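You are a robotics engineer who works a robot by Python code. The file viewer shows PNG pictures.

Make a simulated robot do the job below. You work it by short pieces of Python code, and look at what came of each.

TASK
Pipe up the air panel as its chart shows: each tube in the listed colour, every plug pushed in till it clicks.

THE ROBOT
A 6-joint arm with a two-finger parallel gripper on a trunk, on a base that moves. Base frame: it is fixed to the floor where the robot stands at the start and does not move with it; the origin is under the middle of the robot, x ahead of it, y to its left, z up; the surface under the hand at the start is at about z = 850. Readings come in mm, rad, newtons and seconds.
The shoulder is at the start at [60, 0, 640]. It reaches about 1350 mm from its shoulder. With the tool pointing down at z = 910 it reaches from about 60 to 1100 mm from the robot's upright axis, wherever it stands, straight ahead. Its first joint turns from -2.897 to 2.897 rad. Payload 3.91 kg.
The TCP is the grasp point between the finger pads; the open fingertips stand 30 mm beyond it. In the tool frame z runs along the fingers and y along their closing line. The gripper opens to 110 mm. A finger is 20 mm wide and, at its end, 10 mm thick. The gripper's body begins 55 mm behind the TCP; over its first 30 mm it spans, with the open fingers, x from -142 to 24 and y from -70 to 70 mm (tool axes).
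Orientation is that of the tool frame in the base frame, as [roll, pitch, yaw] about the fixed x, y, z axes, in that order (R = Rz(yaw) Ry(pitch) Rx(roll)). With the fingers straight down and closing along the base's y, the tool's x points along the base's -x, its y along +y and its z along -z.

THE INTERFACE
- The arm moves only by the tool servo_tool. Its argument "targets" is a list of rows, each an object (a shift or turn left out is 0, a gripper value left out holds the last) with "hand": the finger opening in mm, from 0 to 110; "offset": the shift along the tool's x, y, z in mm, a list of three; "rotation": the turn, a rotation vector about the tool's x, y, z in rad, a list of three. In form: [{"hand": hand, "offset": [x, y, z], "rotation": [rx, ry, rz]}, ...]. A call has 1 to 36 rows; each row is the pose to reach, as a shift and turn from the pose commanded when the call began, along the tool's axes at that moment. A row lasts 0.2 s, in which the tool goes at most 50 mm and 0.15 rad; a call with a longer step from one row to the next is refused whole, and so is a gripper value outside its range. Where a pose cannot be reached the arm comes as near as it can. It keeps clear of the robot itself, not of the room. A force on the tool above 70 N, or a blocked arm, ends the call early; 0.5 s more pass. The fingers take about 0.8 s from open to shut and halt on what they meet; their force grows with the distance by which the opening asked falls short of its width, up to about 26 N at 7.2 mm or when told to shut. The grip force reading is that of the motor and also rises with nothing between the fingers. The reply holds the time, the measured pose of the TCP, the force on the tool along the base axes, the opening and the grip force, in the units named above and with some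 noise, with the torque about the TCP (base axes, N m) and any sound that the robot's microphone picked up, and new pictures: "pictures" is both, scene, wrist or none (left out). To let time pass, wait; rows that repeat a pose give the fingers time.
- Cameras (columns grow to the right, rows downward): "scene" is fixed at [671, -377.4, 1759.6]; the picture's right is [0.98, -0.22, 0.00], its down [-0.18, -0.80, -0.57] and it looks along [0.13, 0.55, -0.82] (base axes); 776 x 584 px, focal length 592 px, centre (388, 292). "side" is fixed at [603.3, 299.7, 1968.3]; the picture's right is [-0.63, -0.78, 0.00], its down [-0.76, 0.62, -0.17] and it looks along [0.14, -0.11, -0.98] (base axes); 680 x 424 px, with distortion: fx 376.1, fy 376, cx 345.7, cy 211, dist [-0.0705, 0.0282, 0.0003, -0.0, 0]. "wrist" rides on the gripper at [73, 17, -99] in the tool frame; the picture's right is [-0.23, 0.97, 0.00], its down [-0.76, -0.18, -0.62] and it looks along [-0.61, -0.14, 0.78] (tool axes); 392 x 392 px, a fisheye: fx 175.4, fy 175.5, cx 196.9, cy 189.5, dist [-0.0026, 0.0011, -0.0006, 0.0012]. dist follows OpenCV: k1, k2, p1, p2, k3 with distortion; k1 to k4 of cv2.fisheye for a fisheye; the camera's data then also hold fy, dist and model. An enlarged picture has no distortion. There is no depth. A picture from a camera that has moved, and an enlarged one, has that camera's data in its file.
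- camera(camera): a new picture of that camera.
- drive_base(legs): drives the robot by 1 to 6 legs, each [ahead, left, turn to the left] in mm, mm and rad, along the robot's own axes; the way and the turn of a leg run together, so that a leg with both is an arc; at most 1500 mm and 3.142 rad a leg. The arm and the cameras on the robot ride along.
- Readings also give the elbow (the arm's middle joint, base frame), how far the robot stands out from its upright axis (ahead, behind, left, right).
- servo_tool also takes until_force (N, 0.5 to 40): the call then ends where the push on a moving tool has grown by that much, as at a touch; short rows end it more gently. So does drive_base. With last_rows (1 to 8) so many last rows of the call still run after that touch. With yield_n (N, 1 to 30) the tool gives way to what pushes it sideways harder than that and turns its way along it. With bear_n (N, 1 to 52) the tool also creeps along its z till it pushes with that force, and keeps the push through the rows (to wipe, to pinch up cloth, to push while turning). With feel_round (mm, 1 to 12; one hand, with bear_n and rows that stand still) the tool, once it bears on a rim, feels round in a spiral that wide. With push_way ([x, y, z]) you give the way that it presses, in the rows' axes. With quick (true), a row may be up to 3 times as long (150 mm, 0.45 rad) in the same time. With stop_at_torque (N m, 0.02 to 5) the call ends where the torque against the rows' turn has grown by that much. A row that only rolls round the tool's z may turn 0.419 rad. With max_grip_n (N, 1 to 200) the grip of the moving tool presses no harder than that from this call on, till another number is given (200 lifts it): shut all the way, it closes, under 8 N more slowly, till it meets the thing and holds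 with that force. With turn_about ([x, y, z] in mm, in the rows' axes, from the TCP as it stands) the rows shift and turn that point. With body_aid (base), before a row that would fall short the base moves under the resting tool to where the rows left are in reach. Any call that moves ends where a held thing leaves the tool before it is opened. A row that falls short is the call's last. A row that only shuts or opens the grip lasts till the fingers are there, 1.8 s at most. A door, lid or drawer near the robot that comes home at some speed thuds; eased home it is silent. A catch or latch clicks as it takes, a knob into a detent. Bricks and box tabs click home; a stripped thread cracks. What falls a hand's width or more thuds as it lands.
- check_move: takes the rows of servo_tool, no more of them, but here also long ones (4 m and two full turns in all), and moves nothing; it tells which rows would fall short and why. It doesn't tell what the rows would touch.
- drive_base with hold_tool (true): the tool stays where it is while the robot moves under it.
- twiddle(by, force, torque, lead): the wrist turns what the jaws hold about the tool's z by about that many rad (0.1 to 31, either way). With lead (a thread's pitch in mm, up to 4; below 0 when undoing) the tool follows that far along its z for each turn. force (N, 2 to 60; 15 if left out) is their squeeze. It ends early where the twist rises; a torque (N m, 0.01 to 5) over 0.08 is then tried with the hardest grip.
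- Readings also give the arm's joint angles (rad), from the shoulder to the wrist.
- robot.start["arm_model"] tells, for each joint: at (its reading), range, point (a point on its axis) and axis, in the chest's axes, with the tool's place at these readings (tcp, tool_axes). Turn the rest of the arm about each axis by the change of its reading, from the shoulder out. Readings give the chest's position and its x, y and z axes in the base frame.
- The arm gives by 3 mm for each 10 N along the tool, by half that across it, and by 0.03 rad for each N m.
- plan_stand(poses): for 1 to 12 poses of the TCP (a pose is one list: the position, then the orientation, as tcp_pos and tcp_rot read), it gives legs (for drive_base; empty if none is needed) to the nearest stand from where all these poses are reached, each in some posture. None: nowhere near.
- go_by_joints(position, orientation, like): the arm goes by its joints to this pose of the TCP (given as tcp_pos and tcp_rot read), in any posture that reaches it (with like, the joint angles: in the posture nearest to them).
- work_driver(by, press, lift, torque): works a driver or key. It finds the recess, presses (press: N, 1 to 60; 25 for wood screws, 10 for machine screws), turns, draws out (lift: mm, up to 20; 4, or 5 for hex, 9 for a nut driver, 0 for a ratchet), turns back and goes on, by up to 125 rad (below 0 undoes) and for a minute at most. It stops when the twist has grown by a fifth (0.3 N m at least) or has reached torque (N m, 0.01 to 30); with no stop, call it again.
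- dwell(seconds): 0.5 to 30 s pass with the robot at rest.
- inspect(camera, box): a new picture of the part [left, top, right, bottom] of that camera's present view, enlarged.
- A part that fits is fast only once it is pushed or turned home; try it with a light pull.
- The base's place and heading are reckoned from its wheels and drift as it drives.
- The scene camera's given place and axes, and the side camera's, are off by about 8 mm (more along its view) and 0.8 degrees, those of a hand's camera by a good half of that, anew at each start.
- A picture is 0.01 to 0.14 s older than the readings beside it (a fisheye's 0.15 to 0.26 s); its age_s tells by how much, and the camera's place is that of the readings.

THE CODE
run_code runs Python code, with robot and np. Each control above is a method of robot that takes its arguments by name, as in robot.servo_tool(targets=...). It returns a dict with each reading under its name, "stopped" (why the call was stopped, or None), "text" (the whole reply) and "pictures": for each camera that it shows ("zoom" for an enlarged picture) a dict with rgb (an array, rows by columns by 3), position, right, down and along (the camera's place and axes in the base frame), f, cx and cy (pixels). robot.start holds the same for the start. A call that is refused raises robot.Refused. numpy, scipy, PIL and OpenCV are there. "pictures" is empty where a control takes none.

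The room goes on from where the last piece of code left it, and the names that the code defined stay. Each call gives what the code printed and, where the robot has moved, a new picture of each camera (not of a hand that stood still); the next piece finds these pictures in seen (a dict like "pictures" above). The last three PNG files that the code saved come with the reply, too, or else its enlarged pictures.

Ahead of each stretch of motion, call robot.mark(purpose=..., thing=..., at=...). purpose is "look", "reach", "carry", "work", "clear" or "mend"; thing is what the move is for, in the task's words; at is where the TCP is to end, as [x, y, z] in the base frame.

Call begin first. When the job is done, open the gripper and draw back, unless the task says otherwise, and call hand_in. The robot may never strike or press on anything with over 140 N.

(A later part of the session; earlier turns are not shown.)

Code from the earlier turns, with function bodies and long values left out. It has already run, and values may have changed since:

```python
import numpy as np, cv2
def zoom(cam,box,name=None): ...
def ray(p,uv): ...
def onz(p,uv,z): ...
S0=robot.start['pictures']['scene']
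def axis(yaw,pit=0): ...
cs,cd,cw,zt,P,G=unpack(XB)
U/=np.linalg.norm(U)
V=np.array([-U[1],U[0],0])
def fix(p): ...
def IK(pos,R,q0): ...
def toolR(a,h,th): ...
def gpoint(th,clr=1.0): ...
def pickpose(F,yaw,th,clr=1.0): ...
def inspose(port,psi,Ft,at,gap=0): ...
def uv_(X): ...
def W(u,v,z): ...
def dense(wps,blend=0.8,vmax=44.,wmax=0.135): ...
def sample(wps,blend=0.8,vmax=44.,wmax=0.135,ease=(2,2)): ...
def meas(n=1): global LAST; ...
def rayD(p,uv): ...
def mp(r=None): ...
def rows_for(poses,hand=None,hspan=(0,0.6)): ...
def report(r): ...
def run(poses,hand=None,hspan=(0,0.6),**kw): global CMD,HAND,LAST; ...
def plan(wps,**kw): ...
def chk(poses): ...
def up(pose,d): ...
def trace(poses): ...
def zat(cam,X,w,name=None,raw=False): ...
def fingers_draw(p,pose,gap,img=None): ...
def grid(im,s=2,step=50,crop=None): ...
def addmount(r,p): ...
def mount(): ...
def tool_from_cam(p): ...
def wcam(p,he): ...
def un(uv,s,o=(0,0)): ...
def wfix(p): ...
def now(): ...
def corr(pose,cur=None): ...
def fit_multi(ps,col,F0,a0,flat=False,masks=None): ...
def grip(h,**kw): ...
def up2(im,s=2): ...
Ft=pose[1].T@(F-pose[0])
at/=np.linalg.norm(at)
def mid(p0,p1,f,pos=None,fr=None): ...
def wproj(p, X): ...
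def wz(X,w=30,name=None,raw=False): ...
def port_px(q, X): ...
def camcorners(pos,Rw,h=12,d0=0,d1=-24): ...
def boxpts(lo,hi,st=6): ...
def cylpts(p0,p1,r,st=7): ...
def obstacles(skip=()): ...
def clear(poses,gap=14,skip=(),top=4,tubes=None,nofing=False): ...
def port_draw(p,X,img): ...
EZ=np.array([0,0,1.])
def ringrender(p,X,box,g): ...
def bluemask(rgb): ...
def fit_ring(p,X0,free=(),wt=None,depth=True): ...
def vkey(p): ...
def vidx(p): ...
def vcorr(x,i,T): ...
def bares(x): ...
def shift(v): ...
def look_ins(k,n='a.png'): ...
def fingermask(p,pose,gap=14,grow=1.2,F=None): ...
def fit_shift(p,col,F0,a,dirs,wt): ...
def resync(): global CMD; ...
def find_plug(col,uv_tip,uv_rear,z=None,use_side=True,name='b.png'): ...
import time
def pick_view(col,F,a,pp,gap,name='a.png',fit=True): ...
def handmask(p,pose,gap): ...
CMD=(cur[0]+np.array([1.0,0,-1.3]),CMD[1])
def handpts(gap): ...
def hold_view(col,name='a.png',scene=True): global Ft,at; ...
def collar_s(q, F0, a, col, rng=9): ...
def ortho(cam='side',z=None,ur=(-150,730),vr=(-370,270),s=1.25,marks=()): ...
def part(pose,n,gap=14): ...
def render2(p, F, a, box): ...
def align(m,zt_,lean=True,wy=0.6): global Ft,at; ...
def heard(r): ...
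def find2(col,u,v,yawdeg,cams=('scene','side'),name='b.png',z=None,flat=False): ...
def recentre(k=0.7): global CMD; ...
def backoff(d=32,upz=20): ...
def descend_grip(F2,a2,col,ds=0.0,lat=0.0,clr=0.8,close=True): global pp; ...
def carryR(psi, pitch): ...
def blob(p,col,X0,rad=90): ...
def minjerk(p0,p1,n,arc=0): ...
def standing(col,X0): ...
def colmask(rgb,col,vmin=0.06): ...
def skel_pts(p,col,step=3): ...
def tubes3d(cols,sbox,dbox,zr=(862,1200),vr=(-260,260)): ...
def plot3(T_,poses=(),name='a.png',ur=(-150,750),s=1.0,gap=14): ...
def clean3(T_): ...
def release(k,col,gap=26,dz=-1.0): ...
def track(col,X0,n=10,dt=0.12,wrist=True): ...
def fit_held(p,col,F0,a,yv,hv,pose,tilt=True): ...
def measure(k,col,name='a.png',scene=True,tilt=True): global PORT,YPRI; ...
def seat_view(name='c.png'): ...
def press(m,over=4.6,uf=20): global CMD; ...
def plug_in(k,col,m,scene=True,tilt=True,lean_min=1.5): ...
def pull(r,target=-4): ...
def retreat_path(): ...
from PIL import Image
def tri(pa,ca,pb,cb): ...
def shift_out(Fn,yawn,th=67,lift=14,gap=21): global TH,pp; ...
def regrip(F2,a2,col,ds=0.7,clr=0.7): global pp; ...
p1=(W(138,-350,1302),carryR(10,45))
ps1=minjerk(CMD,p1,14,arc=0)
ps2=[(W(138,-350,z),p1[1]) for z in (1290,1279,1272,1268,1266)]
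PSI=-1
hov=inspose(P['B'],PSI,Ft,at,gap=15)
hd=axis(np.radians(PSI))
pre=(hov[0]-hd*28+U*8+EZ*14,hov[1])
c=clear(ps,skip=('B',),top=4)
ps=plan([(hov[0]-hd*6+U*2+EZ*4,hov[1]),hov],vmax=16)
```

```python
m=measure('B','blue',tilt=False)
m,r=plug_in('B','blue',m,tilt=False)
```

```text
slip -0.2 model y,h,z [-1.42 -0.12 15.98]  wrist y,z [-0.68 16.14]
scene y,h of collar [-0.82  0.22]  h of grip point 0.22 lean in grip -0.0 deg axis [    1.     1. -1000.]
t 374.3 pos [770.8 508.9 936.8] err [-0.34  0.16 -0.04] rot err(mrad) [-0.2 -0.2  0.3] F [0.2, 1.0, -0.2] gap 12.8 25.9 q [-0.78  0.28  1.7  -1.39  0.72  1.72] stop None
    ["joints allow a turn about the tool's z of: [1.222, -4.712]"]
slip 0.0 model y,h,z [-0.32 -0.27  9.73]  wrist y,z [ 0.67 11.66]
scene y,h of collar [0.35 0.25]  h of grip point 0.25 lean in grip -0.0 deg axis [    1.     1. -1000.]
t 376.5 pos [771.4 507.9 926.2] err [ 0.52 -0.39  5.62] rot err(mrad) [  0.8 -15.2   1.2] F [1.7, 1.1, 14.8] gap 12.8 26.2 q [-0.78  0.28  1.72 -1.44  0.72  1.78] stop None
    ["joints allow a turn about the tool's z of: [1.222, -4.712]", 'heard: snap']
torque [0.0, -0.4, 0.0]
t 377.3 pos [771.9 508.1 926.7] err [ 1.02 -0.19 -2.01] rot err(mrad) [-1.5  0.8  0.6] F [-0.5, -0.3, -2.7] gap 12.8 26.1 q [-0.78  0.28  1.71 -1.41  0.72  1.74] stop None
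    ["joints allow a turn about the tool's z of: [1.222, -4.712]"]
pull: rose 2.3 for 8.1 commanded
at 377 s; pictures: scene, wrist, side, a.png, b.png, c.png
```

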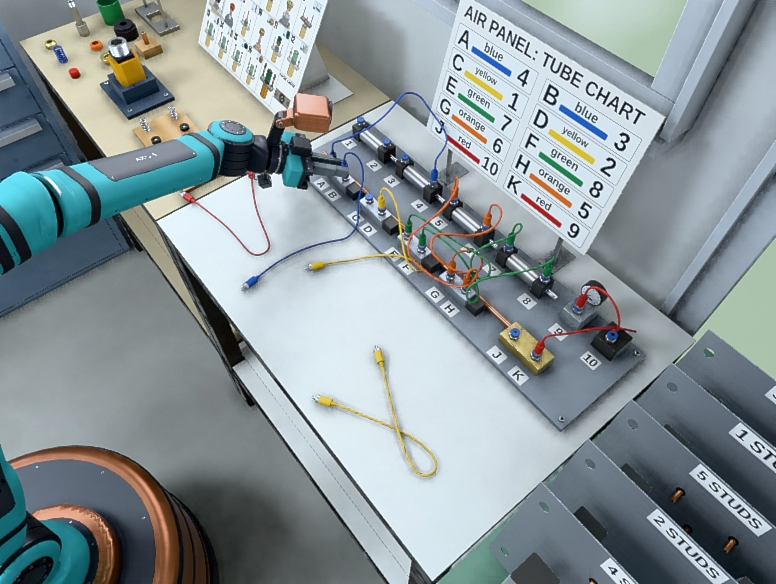

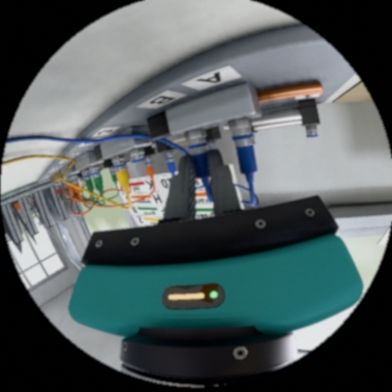

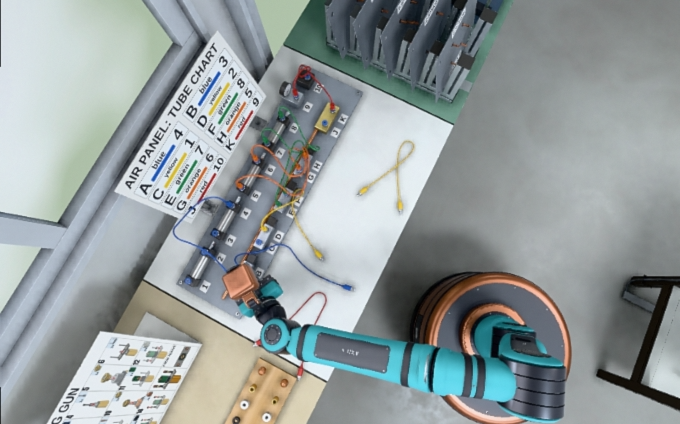

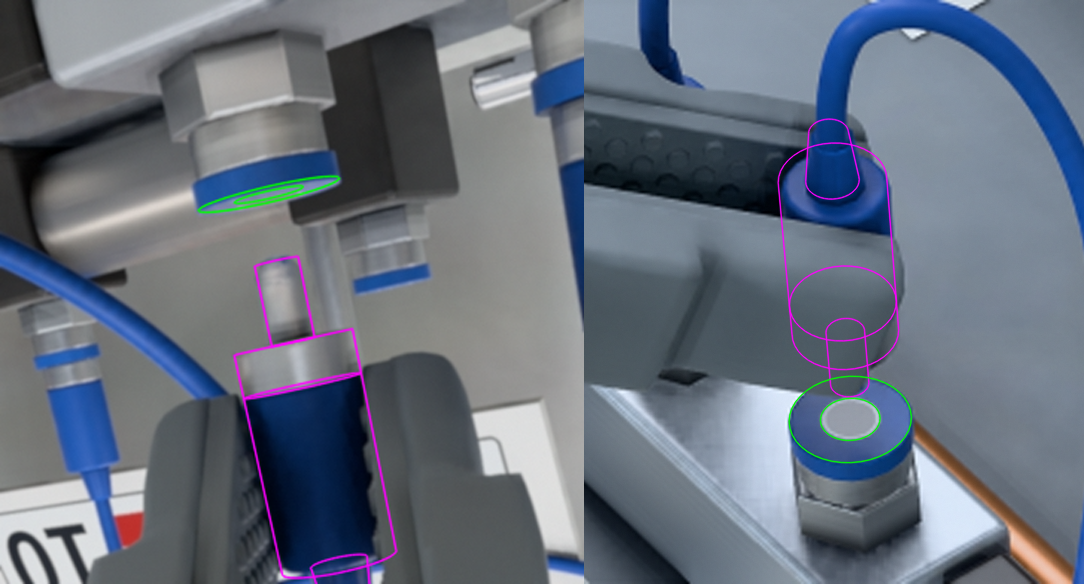

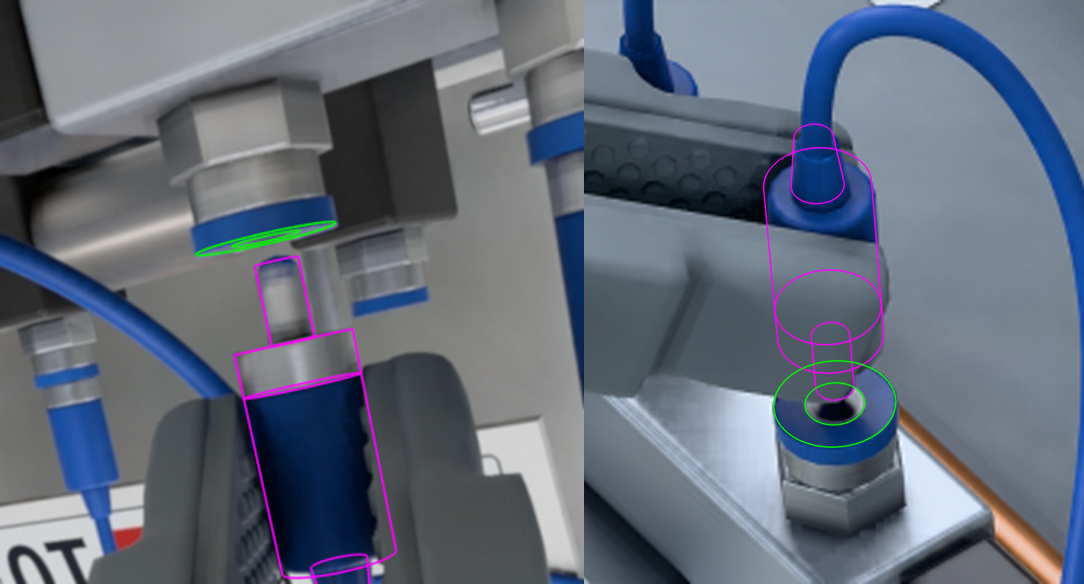

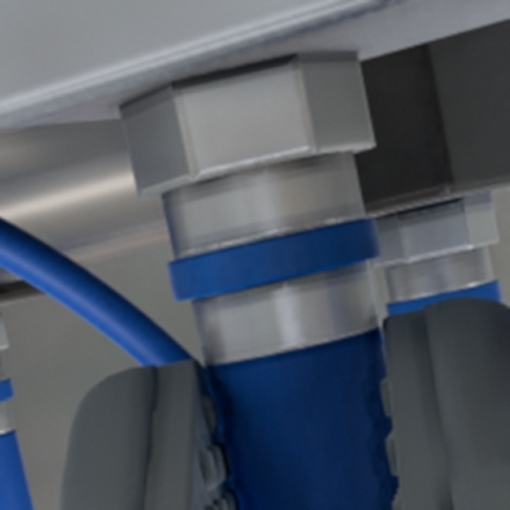

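```python
F,a=find_plug('blue',(242,291),(257,279)); F[2]=zt+7
yaw=np.arctan2(a[1],a[0]); TH=66
pp=pickpose(F,yaw,TH,0.8); print(clear([pp],gap=25,top=4))
Tb,_,_=tubes3d(['blue'],[320,80,460,190],[160,185,260,290],zr=(905,1100),vr=(-20,260))
plot3(Tb,[inspose(P['3'],-43,Ft,at,gap=0)],ur=(-250,300),s=1.5)
Image.fromarray(zat('side',W(60,100,950),130)['rgb']).save('c.png')
```

```text
F [561.42 308.97 857.24] uv [ 124.31 -295.79  857.24] yaw -146.3 pitch -0.0
[('fing', 'table', 0.8, 0), ('orange', 'table', 22.1, 0), ('orange', 'panel', 65.2, 0)]
at 377 s; pictures: b.png, a.png, c.png
```

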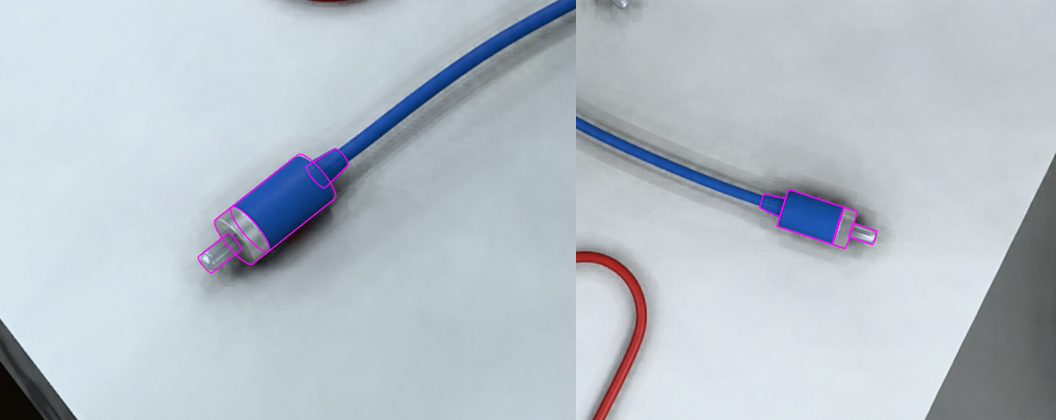

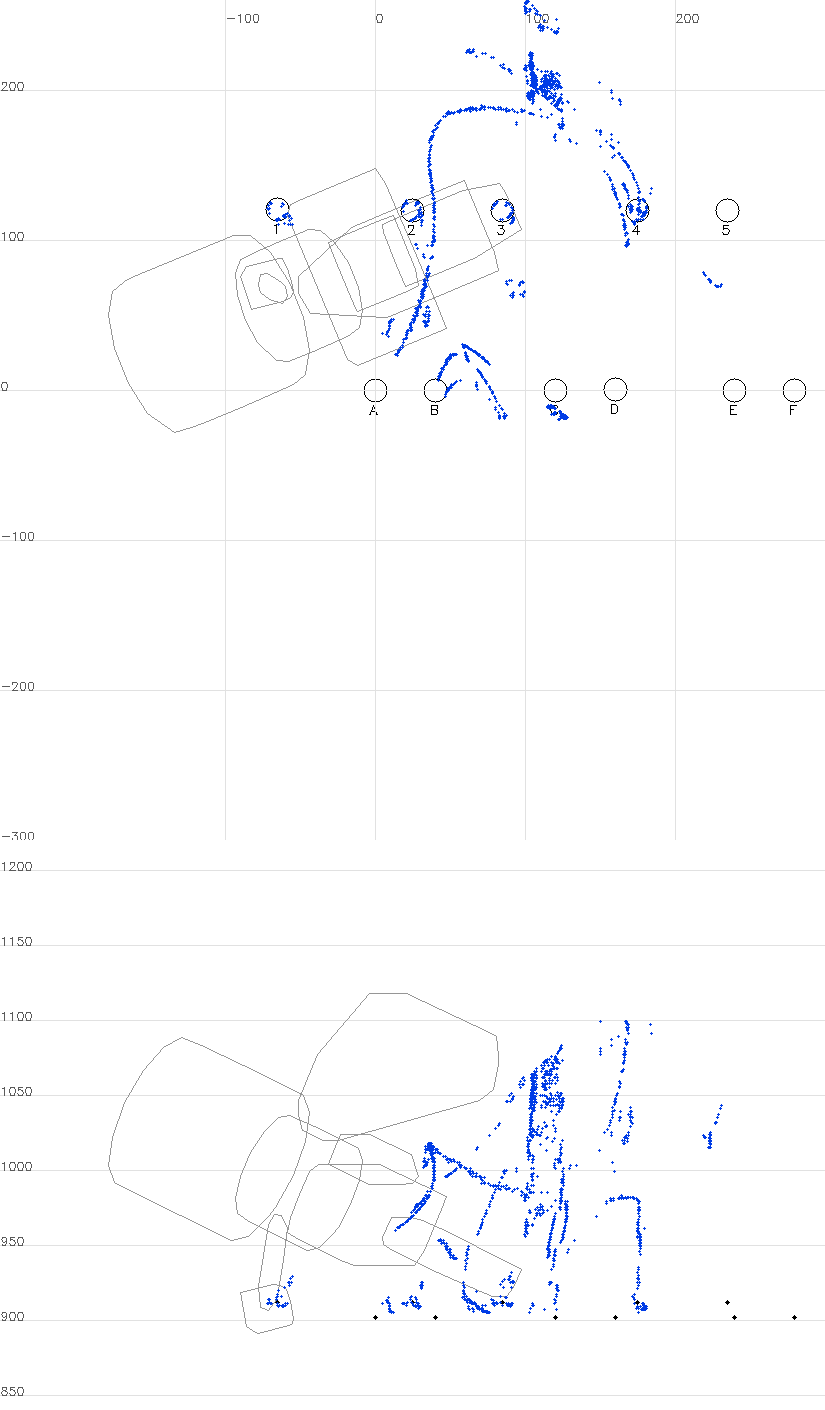

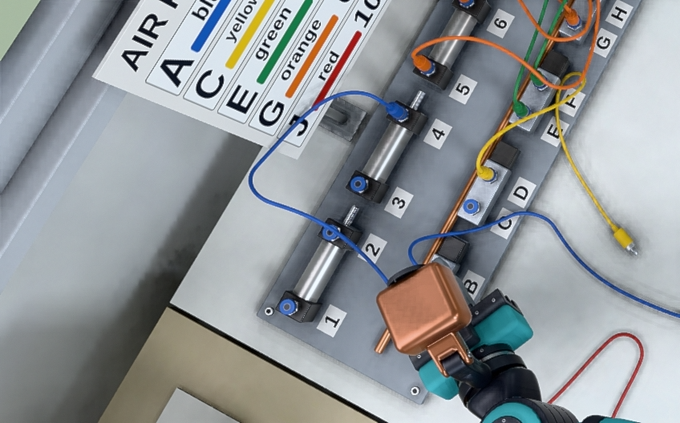

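```python
SF=fix(S0)
ps_=fix(zoom('scene',[180,0,400,165])); pd_=fix(zoom('side',[40,290,240,424]))
Image.fromarray(ps_['rgb']).save('a.png'); Image.fromarray(pd_['rgb']).save('b.png'); print(ps_['rgb'].shape,pd_['rgb'].shape)
for n,px in dict(sign_fr=(288,124),plate=(352,94),sign_fl=(198,46),board1=(233,168),board2=(188,191),board3=(133,130),board4=(180,110)).items(): print(n,uv_(onz(SF,px,zt)).round(0))
```

```text
(584, 776, 3) (423, 680, 3)
sign_fr [-219.   22.  850.]
plate [-214.  203.  850.]
sign_fl [-626.    9.  850.]
board1 [-172. -151.  850.]
board2 [-171. -260.  850.]
board3 [-425. -266.  850.]
board4 [-421. -149.  850.]
at 377 s; pictures: a.png, b.png
```

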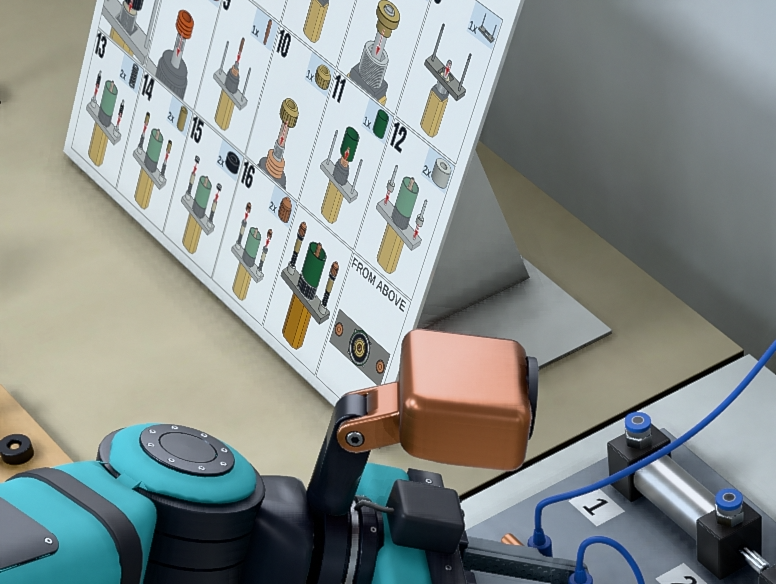

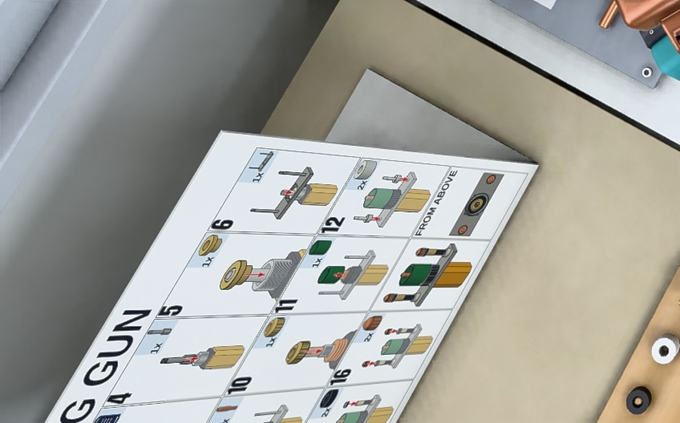

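```python
def on_u(p,px,u):
    d=ray(p,px); t=(u-uv_(p['position'])[0])/(d@U); return p['position']+d*t
print('bottom',uv_(onz(pd_,(538,164),zt)).round(0),'top',uv_(on_u(pd_,(221,131),-219)).round(0))
for px in [(527,0),(480,130),(420,300)]: print(uv_(on_u(ps_,px,-219)).round(0))
for n,pts in handpts(14).items(): print(n,pts.min(0).round(0),pts.max(0).round(0))
for j in robot.start['arm_model']['joints'] if 'joints' in robot.start['arm_model'] else robot.start['arm_model'].items(): print(j)
```

```text
bottom [-211.   15.  850.] top [-219.  175. 1094.]
[-219.  165. 1094.]
[-219.  123. 1029.]
[-219.   66.  935.]
cam [  63.   -0. -132.] [103.  31. -97.]
stalk [  23.   -1. -141.] [  86.   22. -109.]
body [ -25.  -58. -108.] [ 25.  58. -55.]
box [ -46.  -25. -110.] [-24.  25. -66.]
neck [ -38.  -38. -160.] [  38.   38. -108.]
wrist [ -54.  -54. -250.] [  54.   54. -160.]
orange [-141.  -36. -152.] [-35.  28. -45.]
fing [-10. -22. -55.] [10. 22. 30.]
('at', [-0.55693, 0.00855, 0.0, 1.35909, -0.00087, 1.77238, 0.55676])
('range', [[-2.86234, 2.86234], [-1.46608, 2.05949], [0.0, 0.0], [0.03491, 2.56563], [-2.86234, 2.86234], [-2.00713, 2.00713], [-3.00197, 3.00197]])
('point', [[-1.3, -0.5, -149.3], [-1.7, -0.7, 0.7], [-0.9, -0.1, 178.5], [40.2, 25.8, 593.2], [177.7, 111.4, 674.3], [486.8, 304.0, 750.4], [487.1, 304.1, 680.4]])
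('axis', [[0.0027, 0.0011, -1.0], [-0.5286, 0.8489, -0.0005], [0.0, 0.0, 0.0], [-0.5286, 0.8489, -0.0005], [0.8309, 0.5175, 0.2045], [-0.5285, 0.849, -0.0014], [0.0044, 0.0011, -1.0]])
('slides', [False, False, False, False, False, False, False])
('tcp', [487.7, 304.2, 545.4])
('tool_axes', [[-1.0, 0.0, -0.0044], [-0.0001, 1.0, 0.0011], [0.0044, 0.0011, -1.0]])
at 377 s; pictures: none, as the robot has not moved
```

```python
_obs0=obstacles
def obstacles(skip=()):
    O=_obs0(skip)
    for z in range(850,1110,10): O.append(('sign',[-640,13+0.63*(z-850),z],[-211,max(13+0.63*(z-850)+14,205 if z<1000 else 0),z+10]))
    O.append(('board',[-430,-268,850],[-168,-148,895]))
    return O
_hp2=handpts
def handpts(gap):
    H=_hp2(gap); g=np.random.RandomState(0).randn(260,3); H['ball']=g/np.linalg.norm(g,axis=1)[:,None]*76+[0,0,-205]; return H
for k,L in (('3',(-38,-43,-47)),('2',(-28,-33,-38,-43)),('1',(-5,-12,-20,-28))):
    for psi in L:
        print(k,psi,clear([inspose(P[k],psi,Ft,at,gap=g) for g in (40,15,-2)],skip=(k,),gap=22,top=5))
```

```text
3 -38 [('body', 'portA', 12.2, 2), ('fing', 'blk3', 15.9, 2), ('fing', 'port2', 18.7, 2), ('fing', 'cyl', 20.4, 2), ('cam', 'panel', 26.6, 2)]
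3 -43 [('cam', 'blk1', 15.6, 2), ('fing', 'blk3', 15.9, 2), ('body', 'portA', 16.6, 2), ('cam', 'cyl', 18.7, 2), ('fing', 'port2', 19.0, 2)]
3 -47 [('cam', 'blk1', 5.7, 2), ('cam', 'cyl', 9.9, 2), ('cam', 'port1', 12.2, 2), ('fing', 'blk3', 15.9, 2), ('stalk', 'blk1', 17.5, 2)]
2 -28 [('body', 'portA', 9.3, 2), ('fing', 'blk2', 15.9, 2), ('fing', 'cyl', 20.4, 2), ('body', 'port1', 23.0, 2), ('cam', 'panel', 29.8, 2)]
2 -33 [('fing', 'blk2', 15.9, 2), ('body', 'portA', 17.1, 2), ('fing', 'cyl', 20.4, 2), ('body', 'port1', 23.0, 2), ('cam', 'panel', 31.8, 2)]
2 -38 [('ball', 'sign', 15.7, 2), ('fing', 'blk2', 15.9, 2), ('fing', 'cyl', 20.4, 2), ('body', 'port1', 23.0, 2), ('body', 'portA', 24.5, 2)]
2 -43 [('ball', 'sign', 3.6, 2), ('fing', 'blk2', 15.9, 2), ('fing', 'cyl', 20.4, 2), ('wrist', 'sign', 21.8, 2), ('body', 'port1', 23.0, 2)]
1 -5 [('fing', 'blk1', 15.9, 2), ('fing', 'cyl', 20.4, 2), ('cam', 'side table', 36.6, 2), ('cam', 'table', 42.1, 2), ('body', 'sign', 42.7, 2)]
1 -12 [('fing', 'blk1', 15.9, 2), ('fing', 'cyl', 20.4, 2), ('body', 'sign', 29.8, 2), ('cam', 'sign', 34.8, 2), ('cam', 'side table', 36.6, 2)]
1 -20 [('cam', 'sign', 13.6, 2), ('body', 'sign', 13.6, 2), ('fing', 'blk1', 15.9, 2), ('fing', 'cyl', 20.4, 2), ('stalk', 'sign', 26.2, 2)]
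1 -28 [('cam', 'sign', -3.2, 2), ('body', 'sign', 4.7, 2), ('stalk', 'sign', 7.0, 2), ('fing', 'blk1', 15.9, 2), ('fing', 'cyl', 20.4, 2)]
at 377 s; pictures: none, as the robot has not moved
```

```python
release('B','blue',gap=19)
hd=axis(np.radians(-1))
bo=(CMD[0]-hd*38+EZ*14+U*2,CMD[1])
w2=(W(62,-175,985),mid(CMD,pp,0.5)[1])
ps=plan([bo,w2,up(pp,60),up(pp,18)]); Q=trace(ps)
print(clear(ps,gap=19,skip=('B',),top=5))
robot.mark(purpose='reach',thing='other plug of the second blue tube',at=[float(v) for v in pp[0]])
r=run(ps,hand=26,hspan=(0.3,0.7))
F2,a2=pick_view('blue',F,axis(yaw),pp,26,'a.png')
```

```text
t 378.8 pos [769.4 508.  927.9] err [-1.48 -0.29  0.19] rot err(mrad) [-1.5  0.8  0.6] F [0.1, 1.3, 0.0] gap 18.7 0.2 q [-0.78  0.28  1.71 -1.4   0.72  1.74] stop None
    ["joints allow a turn about the tool's z of: [1.222, -4.712]"]
n 17 qmin [-0.8   0.11  1.61 -1.4   0.73 -0.03] qmax [-0.56  0.27  1.74 -0.01  1.72  1.74] max step [0.02 0.04 0.03 0.22 0.11 0.24]
[('fing', 'portA', 5.4, 0), ('fing', 'table', 18.8, 16), ('fing', 'blkA', 23.7, 0), ('fing', 'blkB', 23.7, 0), ('fing', 'pipe', 36.5, 0)]
t 382.7 pos [582.4 322.6 900.5] err [ 0.48 -0.04  0.03] rot err(mrad) [-0.7  2.1  2.2] F [-0.3, 0.0, 0.6] gap 25.9 0.0 q [-0.56  0.19  1.69 -0.01  1.68 -0.03] stop None
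    ["joints allow a turn about the tool's z of: [2.967, -2.967]"]
wrist sees plug at [ 0.38 -0.09  0.  ] yaw 0.2
at 383 s; pictures: scene, wrist, side, a.png
```

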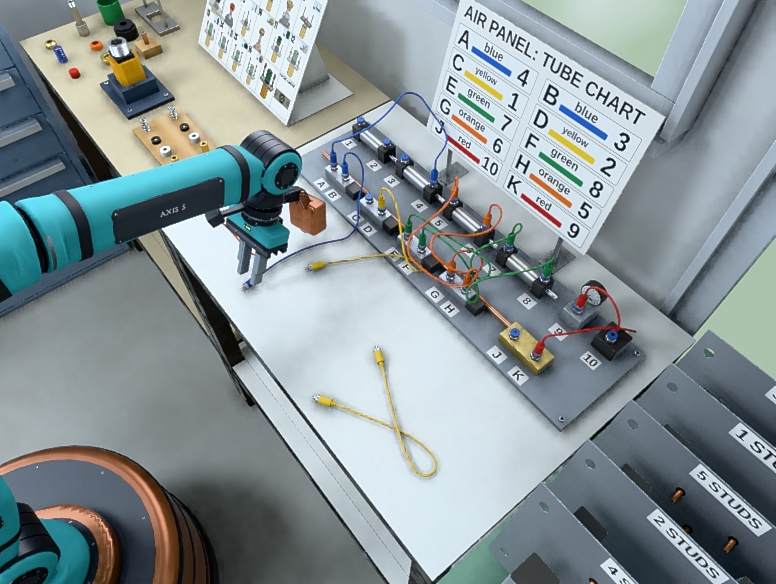

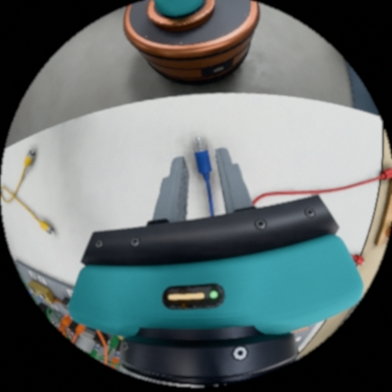

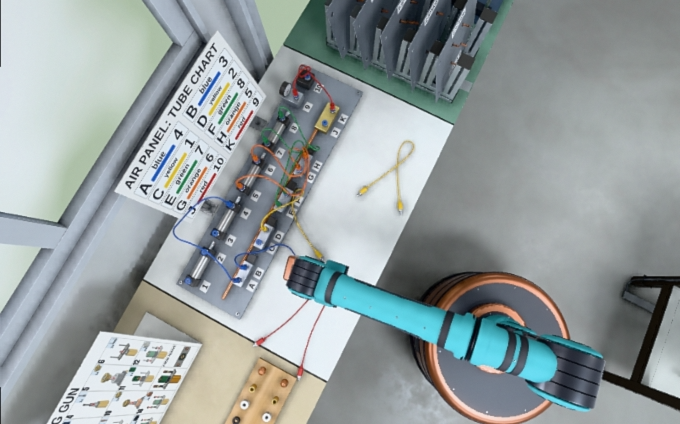

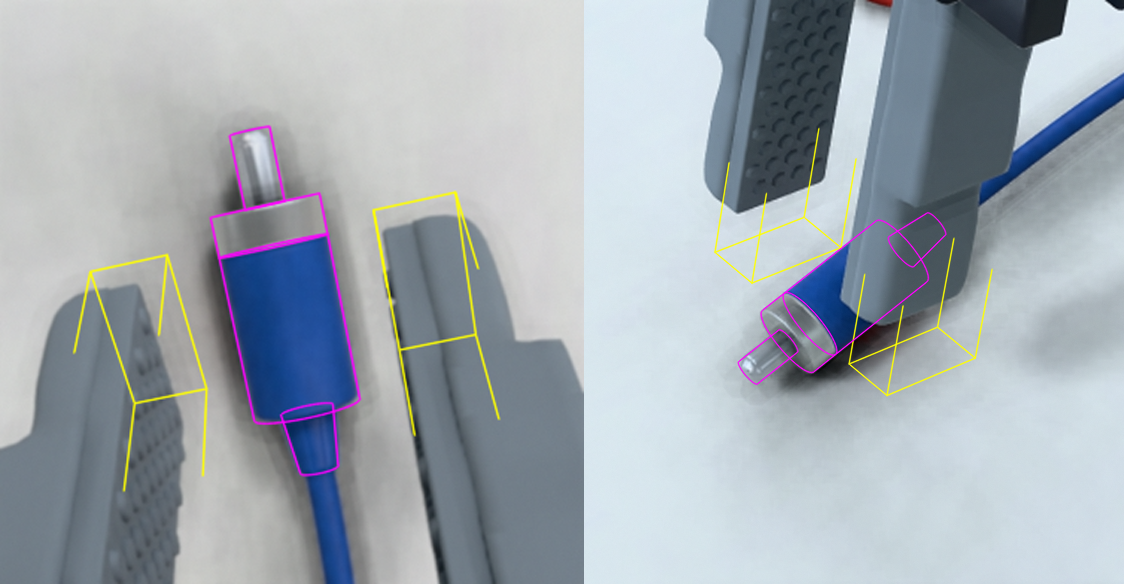

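```python
r=descend_grip(F2,a2,'blue',ds=0.7,clr=0.7)
PSI=-41
hov=inspose(P['3'],PSI,Ft,at,gap=15)
pre=(hov[0]-6*U-4*V+EZ*95,hov[1])
w1=(CMD[0]+EZ*55+V*10-U*4,CMD[1])
w2=(W(55,-165,1045),carryR(-8,45))
w3=(W(25,0,1110),carryR(-36,80))
ps=plan([w1,w2,w3,pre]); Q=trace(ps); c=clear(ps,top=5); print(c); assert min(x[2] for x in c)>10
robot.mark(purpose='carry',thing='blue tube plug to port 3',at=[float(v) for v in hov[0]])
r=run(ps); time.sleep(0.3)
Image.fromarray(zat('scene',W(90,50,950),150)['rgb']).save('b.png')
Image.fromarray(zat('side',W(90,50,950),150)['rgb']).save('c.png')
```

```text
t 384.0 pos [582.2 321.  881. ] err [ 1.18 -1.18 -0.79] rot err(mrad) [-0.7  2.1 -0.5] F [0.2, 0.2, 0.5] gap 25.9 0.2 q [-0.56  0.2   1.72 -0.01  1.65 -0.03] stop None
    ["joints allow a turn about the tool's z of: [2.967, -2.967]"]
t 384.6 pos [581.9 321.1 881.4] err [ 0.88 -1.08 -0.39] rot err(mrad) [-4.3  2.1 -0.2] F [0.5, 0.0, -0.1] gap 13.3 26.2 q [-0.56  0.2   1.72 -0.01  1.65 -0.03] stop None
    ['mean force: [0.13, 0.24, -0.1]', "joints allow a turn about the tool's z of: [2.967, -2.967]"]
s 0.3999999999999666 Ft [12.51  0.   33.45] nominal [12.15  0.   33.29] theta 65.72367650662575
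n 20 qmin [-0.8   0.14  0.84 -1.14  1.28 -0.03] qmax [-0.56  0.69  1.69 -0.01  1.71  1.5 ] max step [0.03 0.07 0.09 0.12 0.06 0.13]
[('fing', 'table', 14.3, 0), ('orange', 'table', 35.5, 0), ('orange', 'panel', 69.2, 0), ('ball', 'sign', 89.0, 19), ('body', 'chart', 89.4, 19)]
t 389.2 pos [ 899.9  535.9 1047.2] err [ 1.  -0.3  0.5] rot err(mrad) [ 3.8  2.1 -0.7] F [-0.2, 0.2, 0.6] gap 13.3 26.0 q [-0.76  0.68  0.85 -1.14  1.5   1.5 ] stop None
    ["joints allow a turn about the tool's z of: [1.396, -4.363]"]
at 390 s; pictures: scene, wrist, side, a.png, b.png, c.png
```

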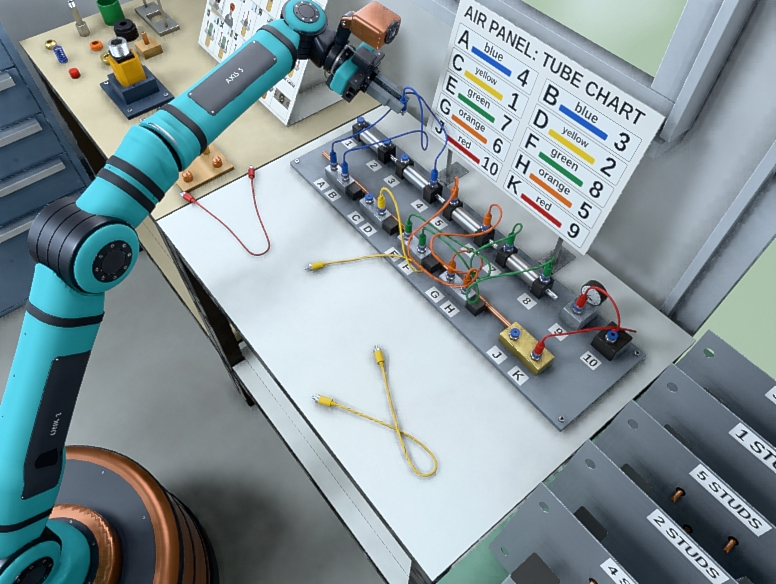

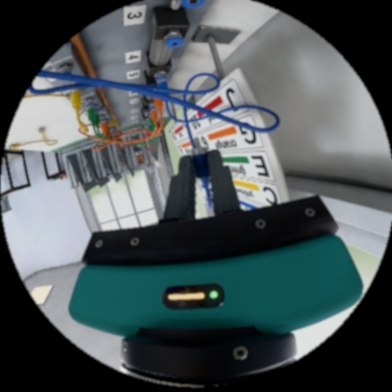

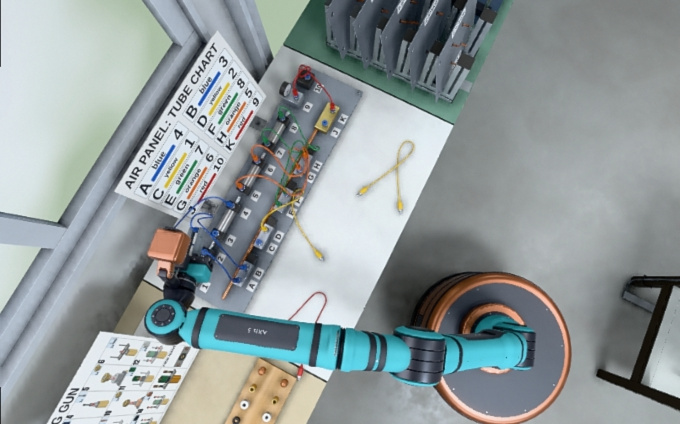

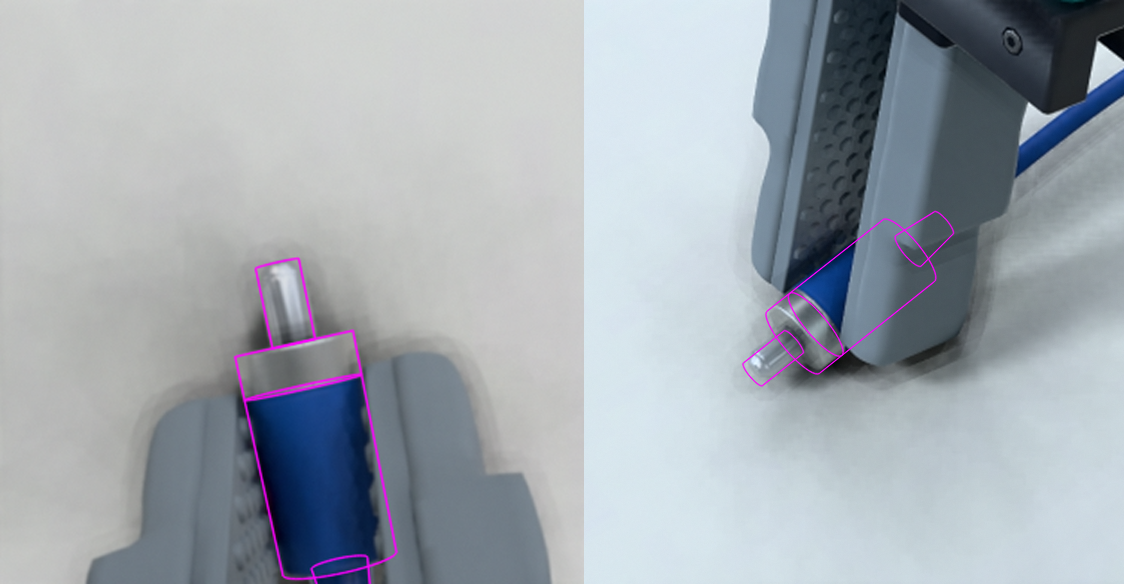

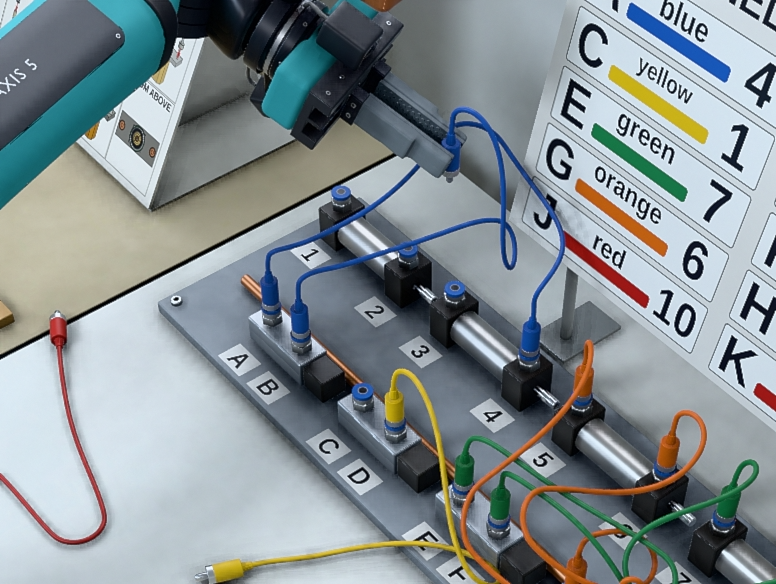

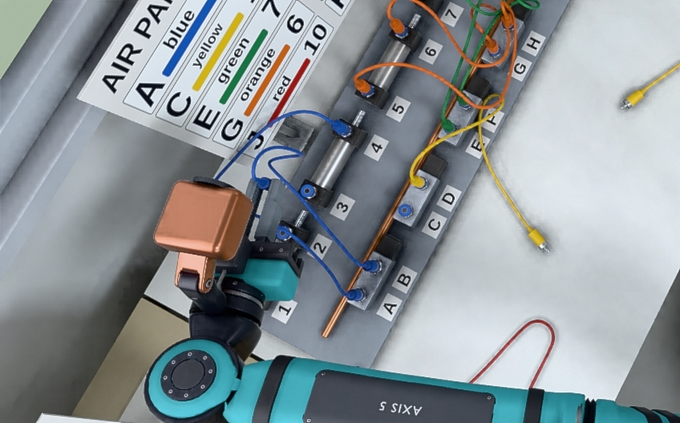

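```python
recentre()
ps=plan([(hov[0]+EZ*50-20*U+3*V,hov[1]),(hov[0]+EZ*10-16*U+2*V,hov[1]),hov],vmax=26); print(clear(ps,skip=('3',)))
r=run(ps); time.sleep(0.3)
m=measure('3','blue',tilt=False)
Image.fromarray(zat('scene',W(90,110,940),90)['rgb']).save('b.png')
```

```text
[('body', 'portB', 26.4, 6), ('body', 'portA', 27.4, 6), ('cam', 'port1', 28.3, 6), ('cam', 'blk1', 28.5, 6)]
t 393.4 pos [905.  532.7 952.2] err [-0.01  0.32  0.5 ] rot err(mrad) [-0.4  0.5 -0.5] F [-0.3, -0.1, 0.6] gap 13.3 26.3 q [-0.75  0.68  1.03 -1.16  1.42  1.66] stop None
    ["joints allow a turn about the tool's z of: [1.222, -4.538]"]
slip 3.0 model y,h,z [ 0.73 -0.33 11.63]  wrist y,z [ 1.14 13.06]
scene y,h of collar [ 2.32 -1.14]  h of grip point -1.14 lean in grip -0.0 deg axis [   -2.     1. -1000.]
at 393 s; pictures: scene, wrist, side, a.png, b.png
```

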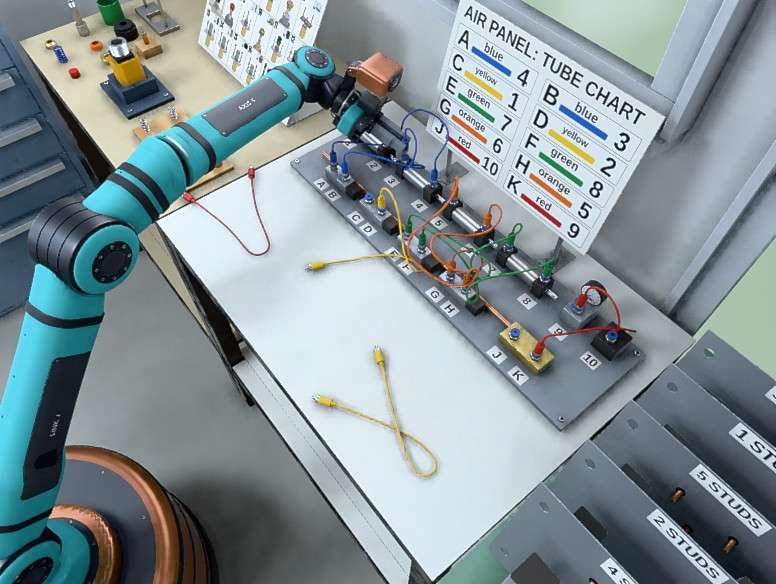

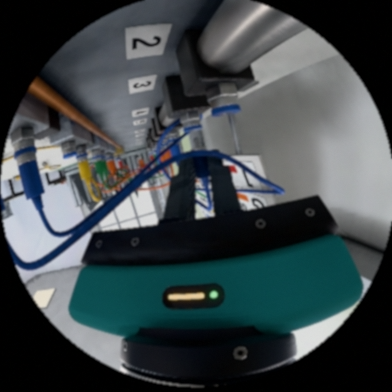

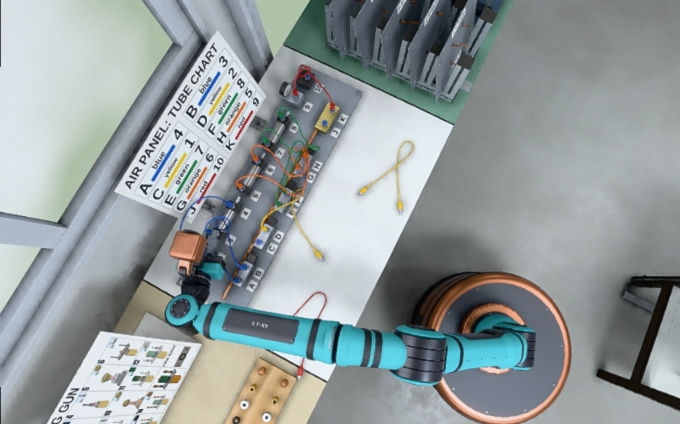

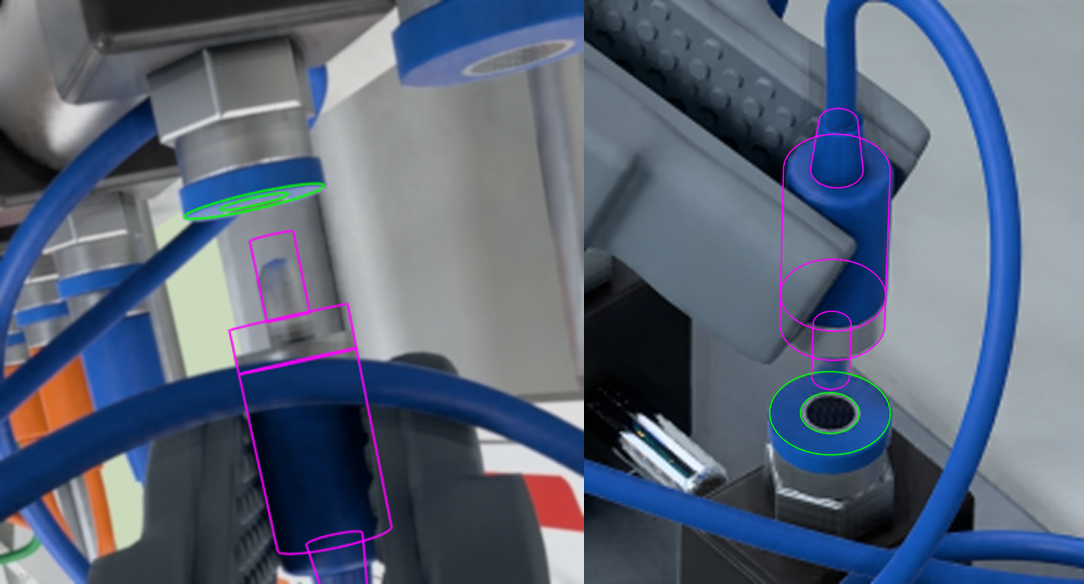

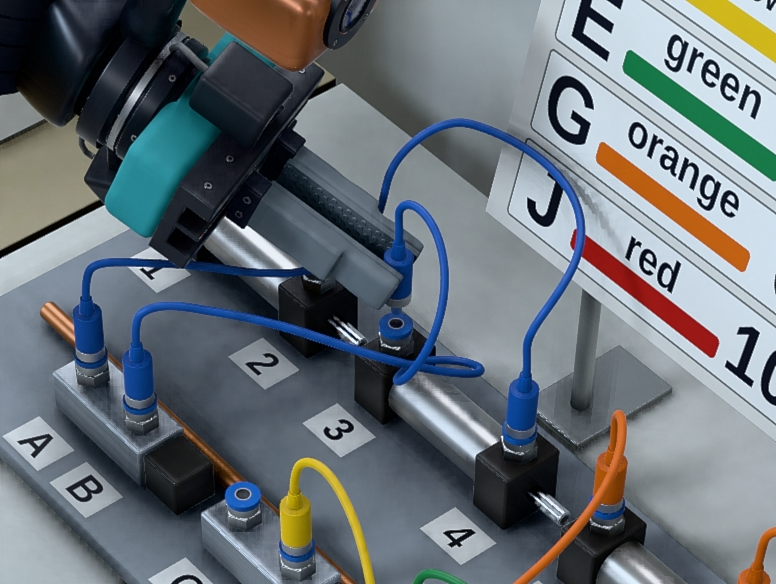

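```python
_cs=collar_s
collar_s=lambda *a,**k: 0.0
m=measure('3','blue',tilt=False)
m,r=plug_in('3','blue',m,tilt=False)
collar_s=_cs
```

```text
slip 0.0 model y,h,z [ 0.73 -0.33 14.63]  wrist y,z [ 1.14 16.05]
scene y,h of collar [0.29 0.  ]  h of grip point 0.00 lean in grip -0.0 deg axis [   -2.     1. -1000.]
t 394.2 pos [904.7 532.3 945.3] err [ 0.15  0.45 -1.35] rot err(mrad) [-0.4  0.5 -0.5] F [-0.3, 0.3, 0.0] gap 13.3 25.5 q [-0.75  0.68  1.04 -1.16  1.41  1.67] stop None
    ["joints allow a turn about the tool's z of: [1.222, -4.538]"]
slip 0.0 model y,h,z [-0.72 -0.56  9.35]  wrist y,z [ 0.47 10.96]
scene y,h of collar [-0.74  0.37]  h of grip point 0.38 lean in grip -0.0 deg axis [   -2.     2. -1000.]
t 396.2 pos [905.3 531.8 936.2] err [ 0.97 -0.37  5.11] rot err(mrad) [ -6.1 -10.5   0.1] F [3.0, -0.2, 15.1] gap 13.3 25.0 q [-0.75  0.68  1.06 -1.18  1.41  1.7 ] stop None
    ["joints allow a turn about the tool's z of: [1.222, -4.712]", 'heard: snap']
torque [-0.22, -0.3, 0.01]
t 396.9 pos [905.7 532.6 936.9] err [ 1.37  0.43 -3.79] rot err(mrad) [-2.5  6.3 -4.3] F [-2.7, -2.9, -4.0] gap 13.3 26.1 q [-0.75  0.68  1.05 -1.16  1.41  1.68] stop None
    ["joints allow a turn about the tool's z of: [1.222, -4.538]"]
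pull: rose 1.9 for 9.6 commanded
at 397 s; pictures: scene, wrist, side, a.png, b.png, c.png
```

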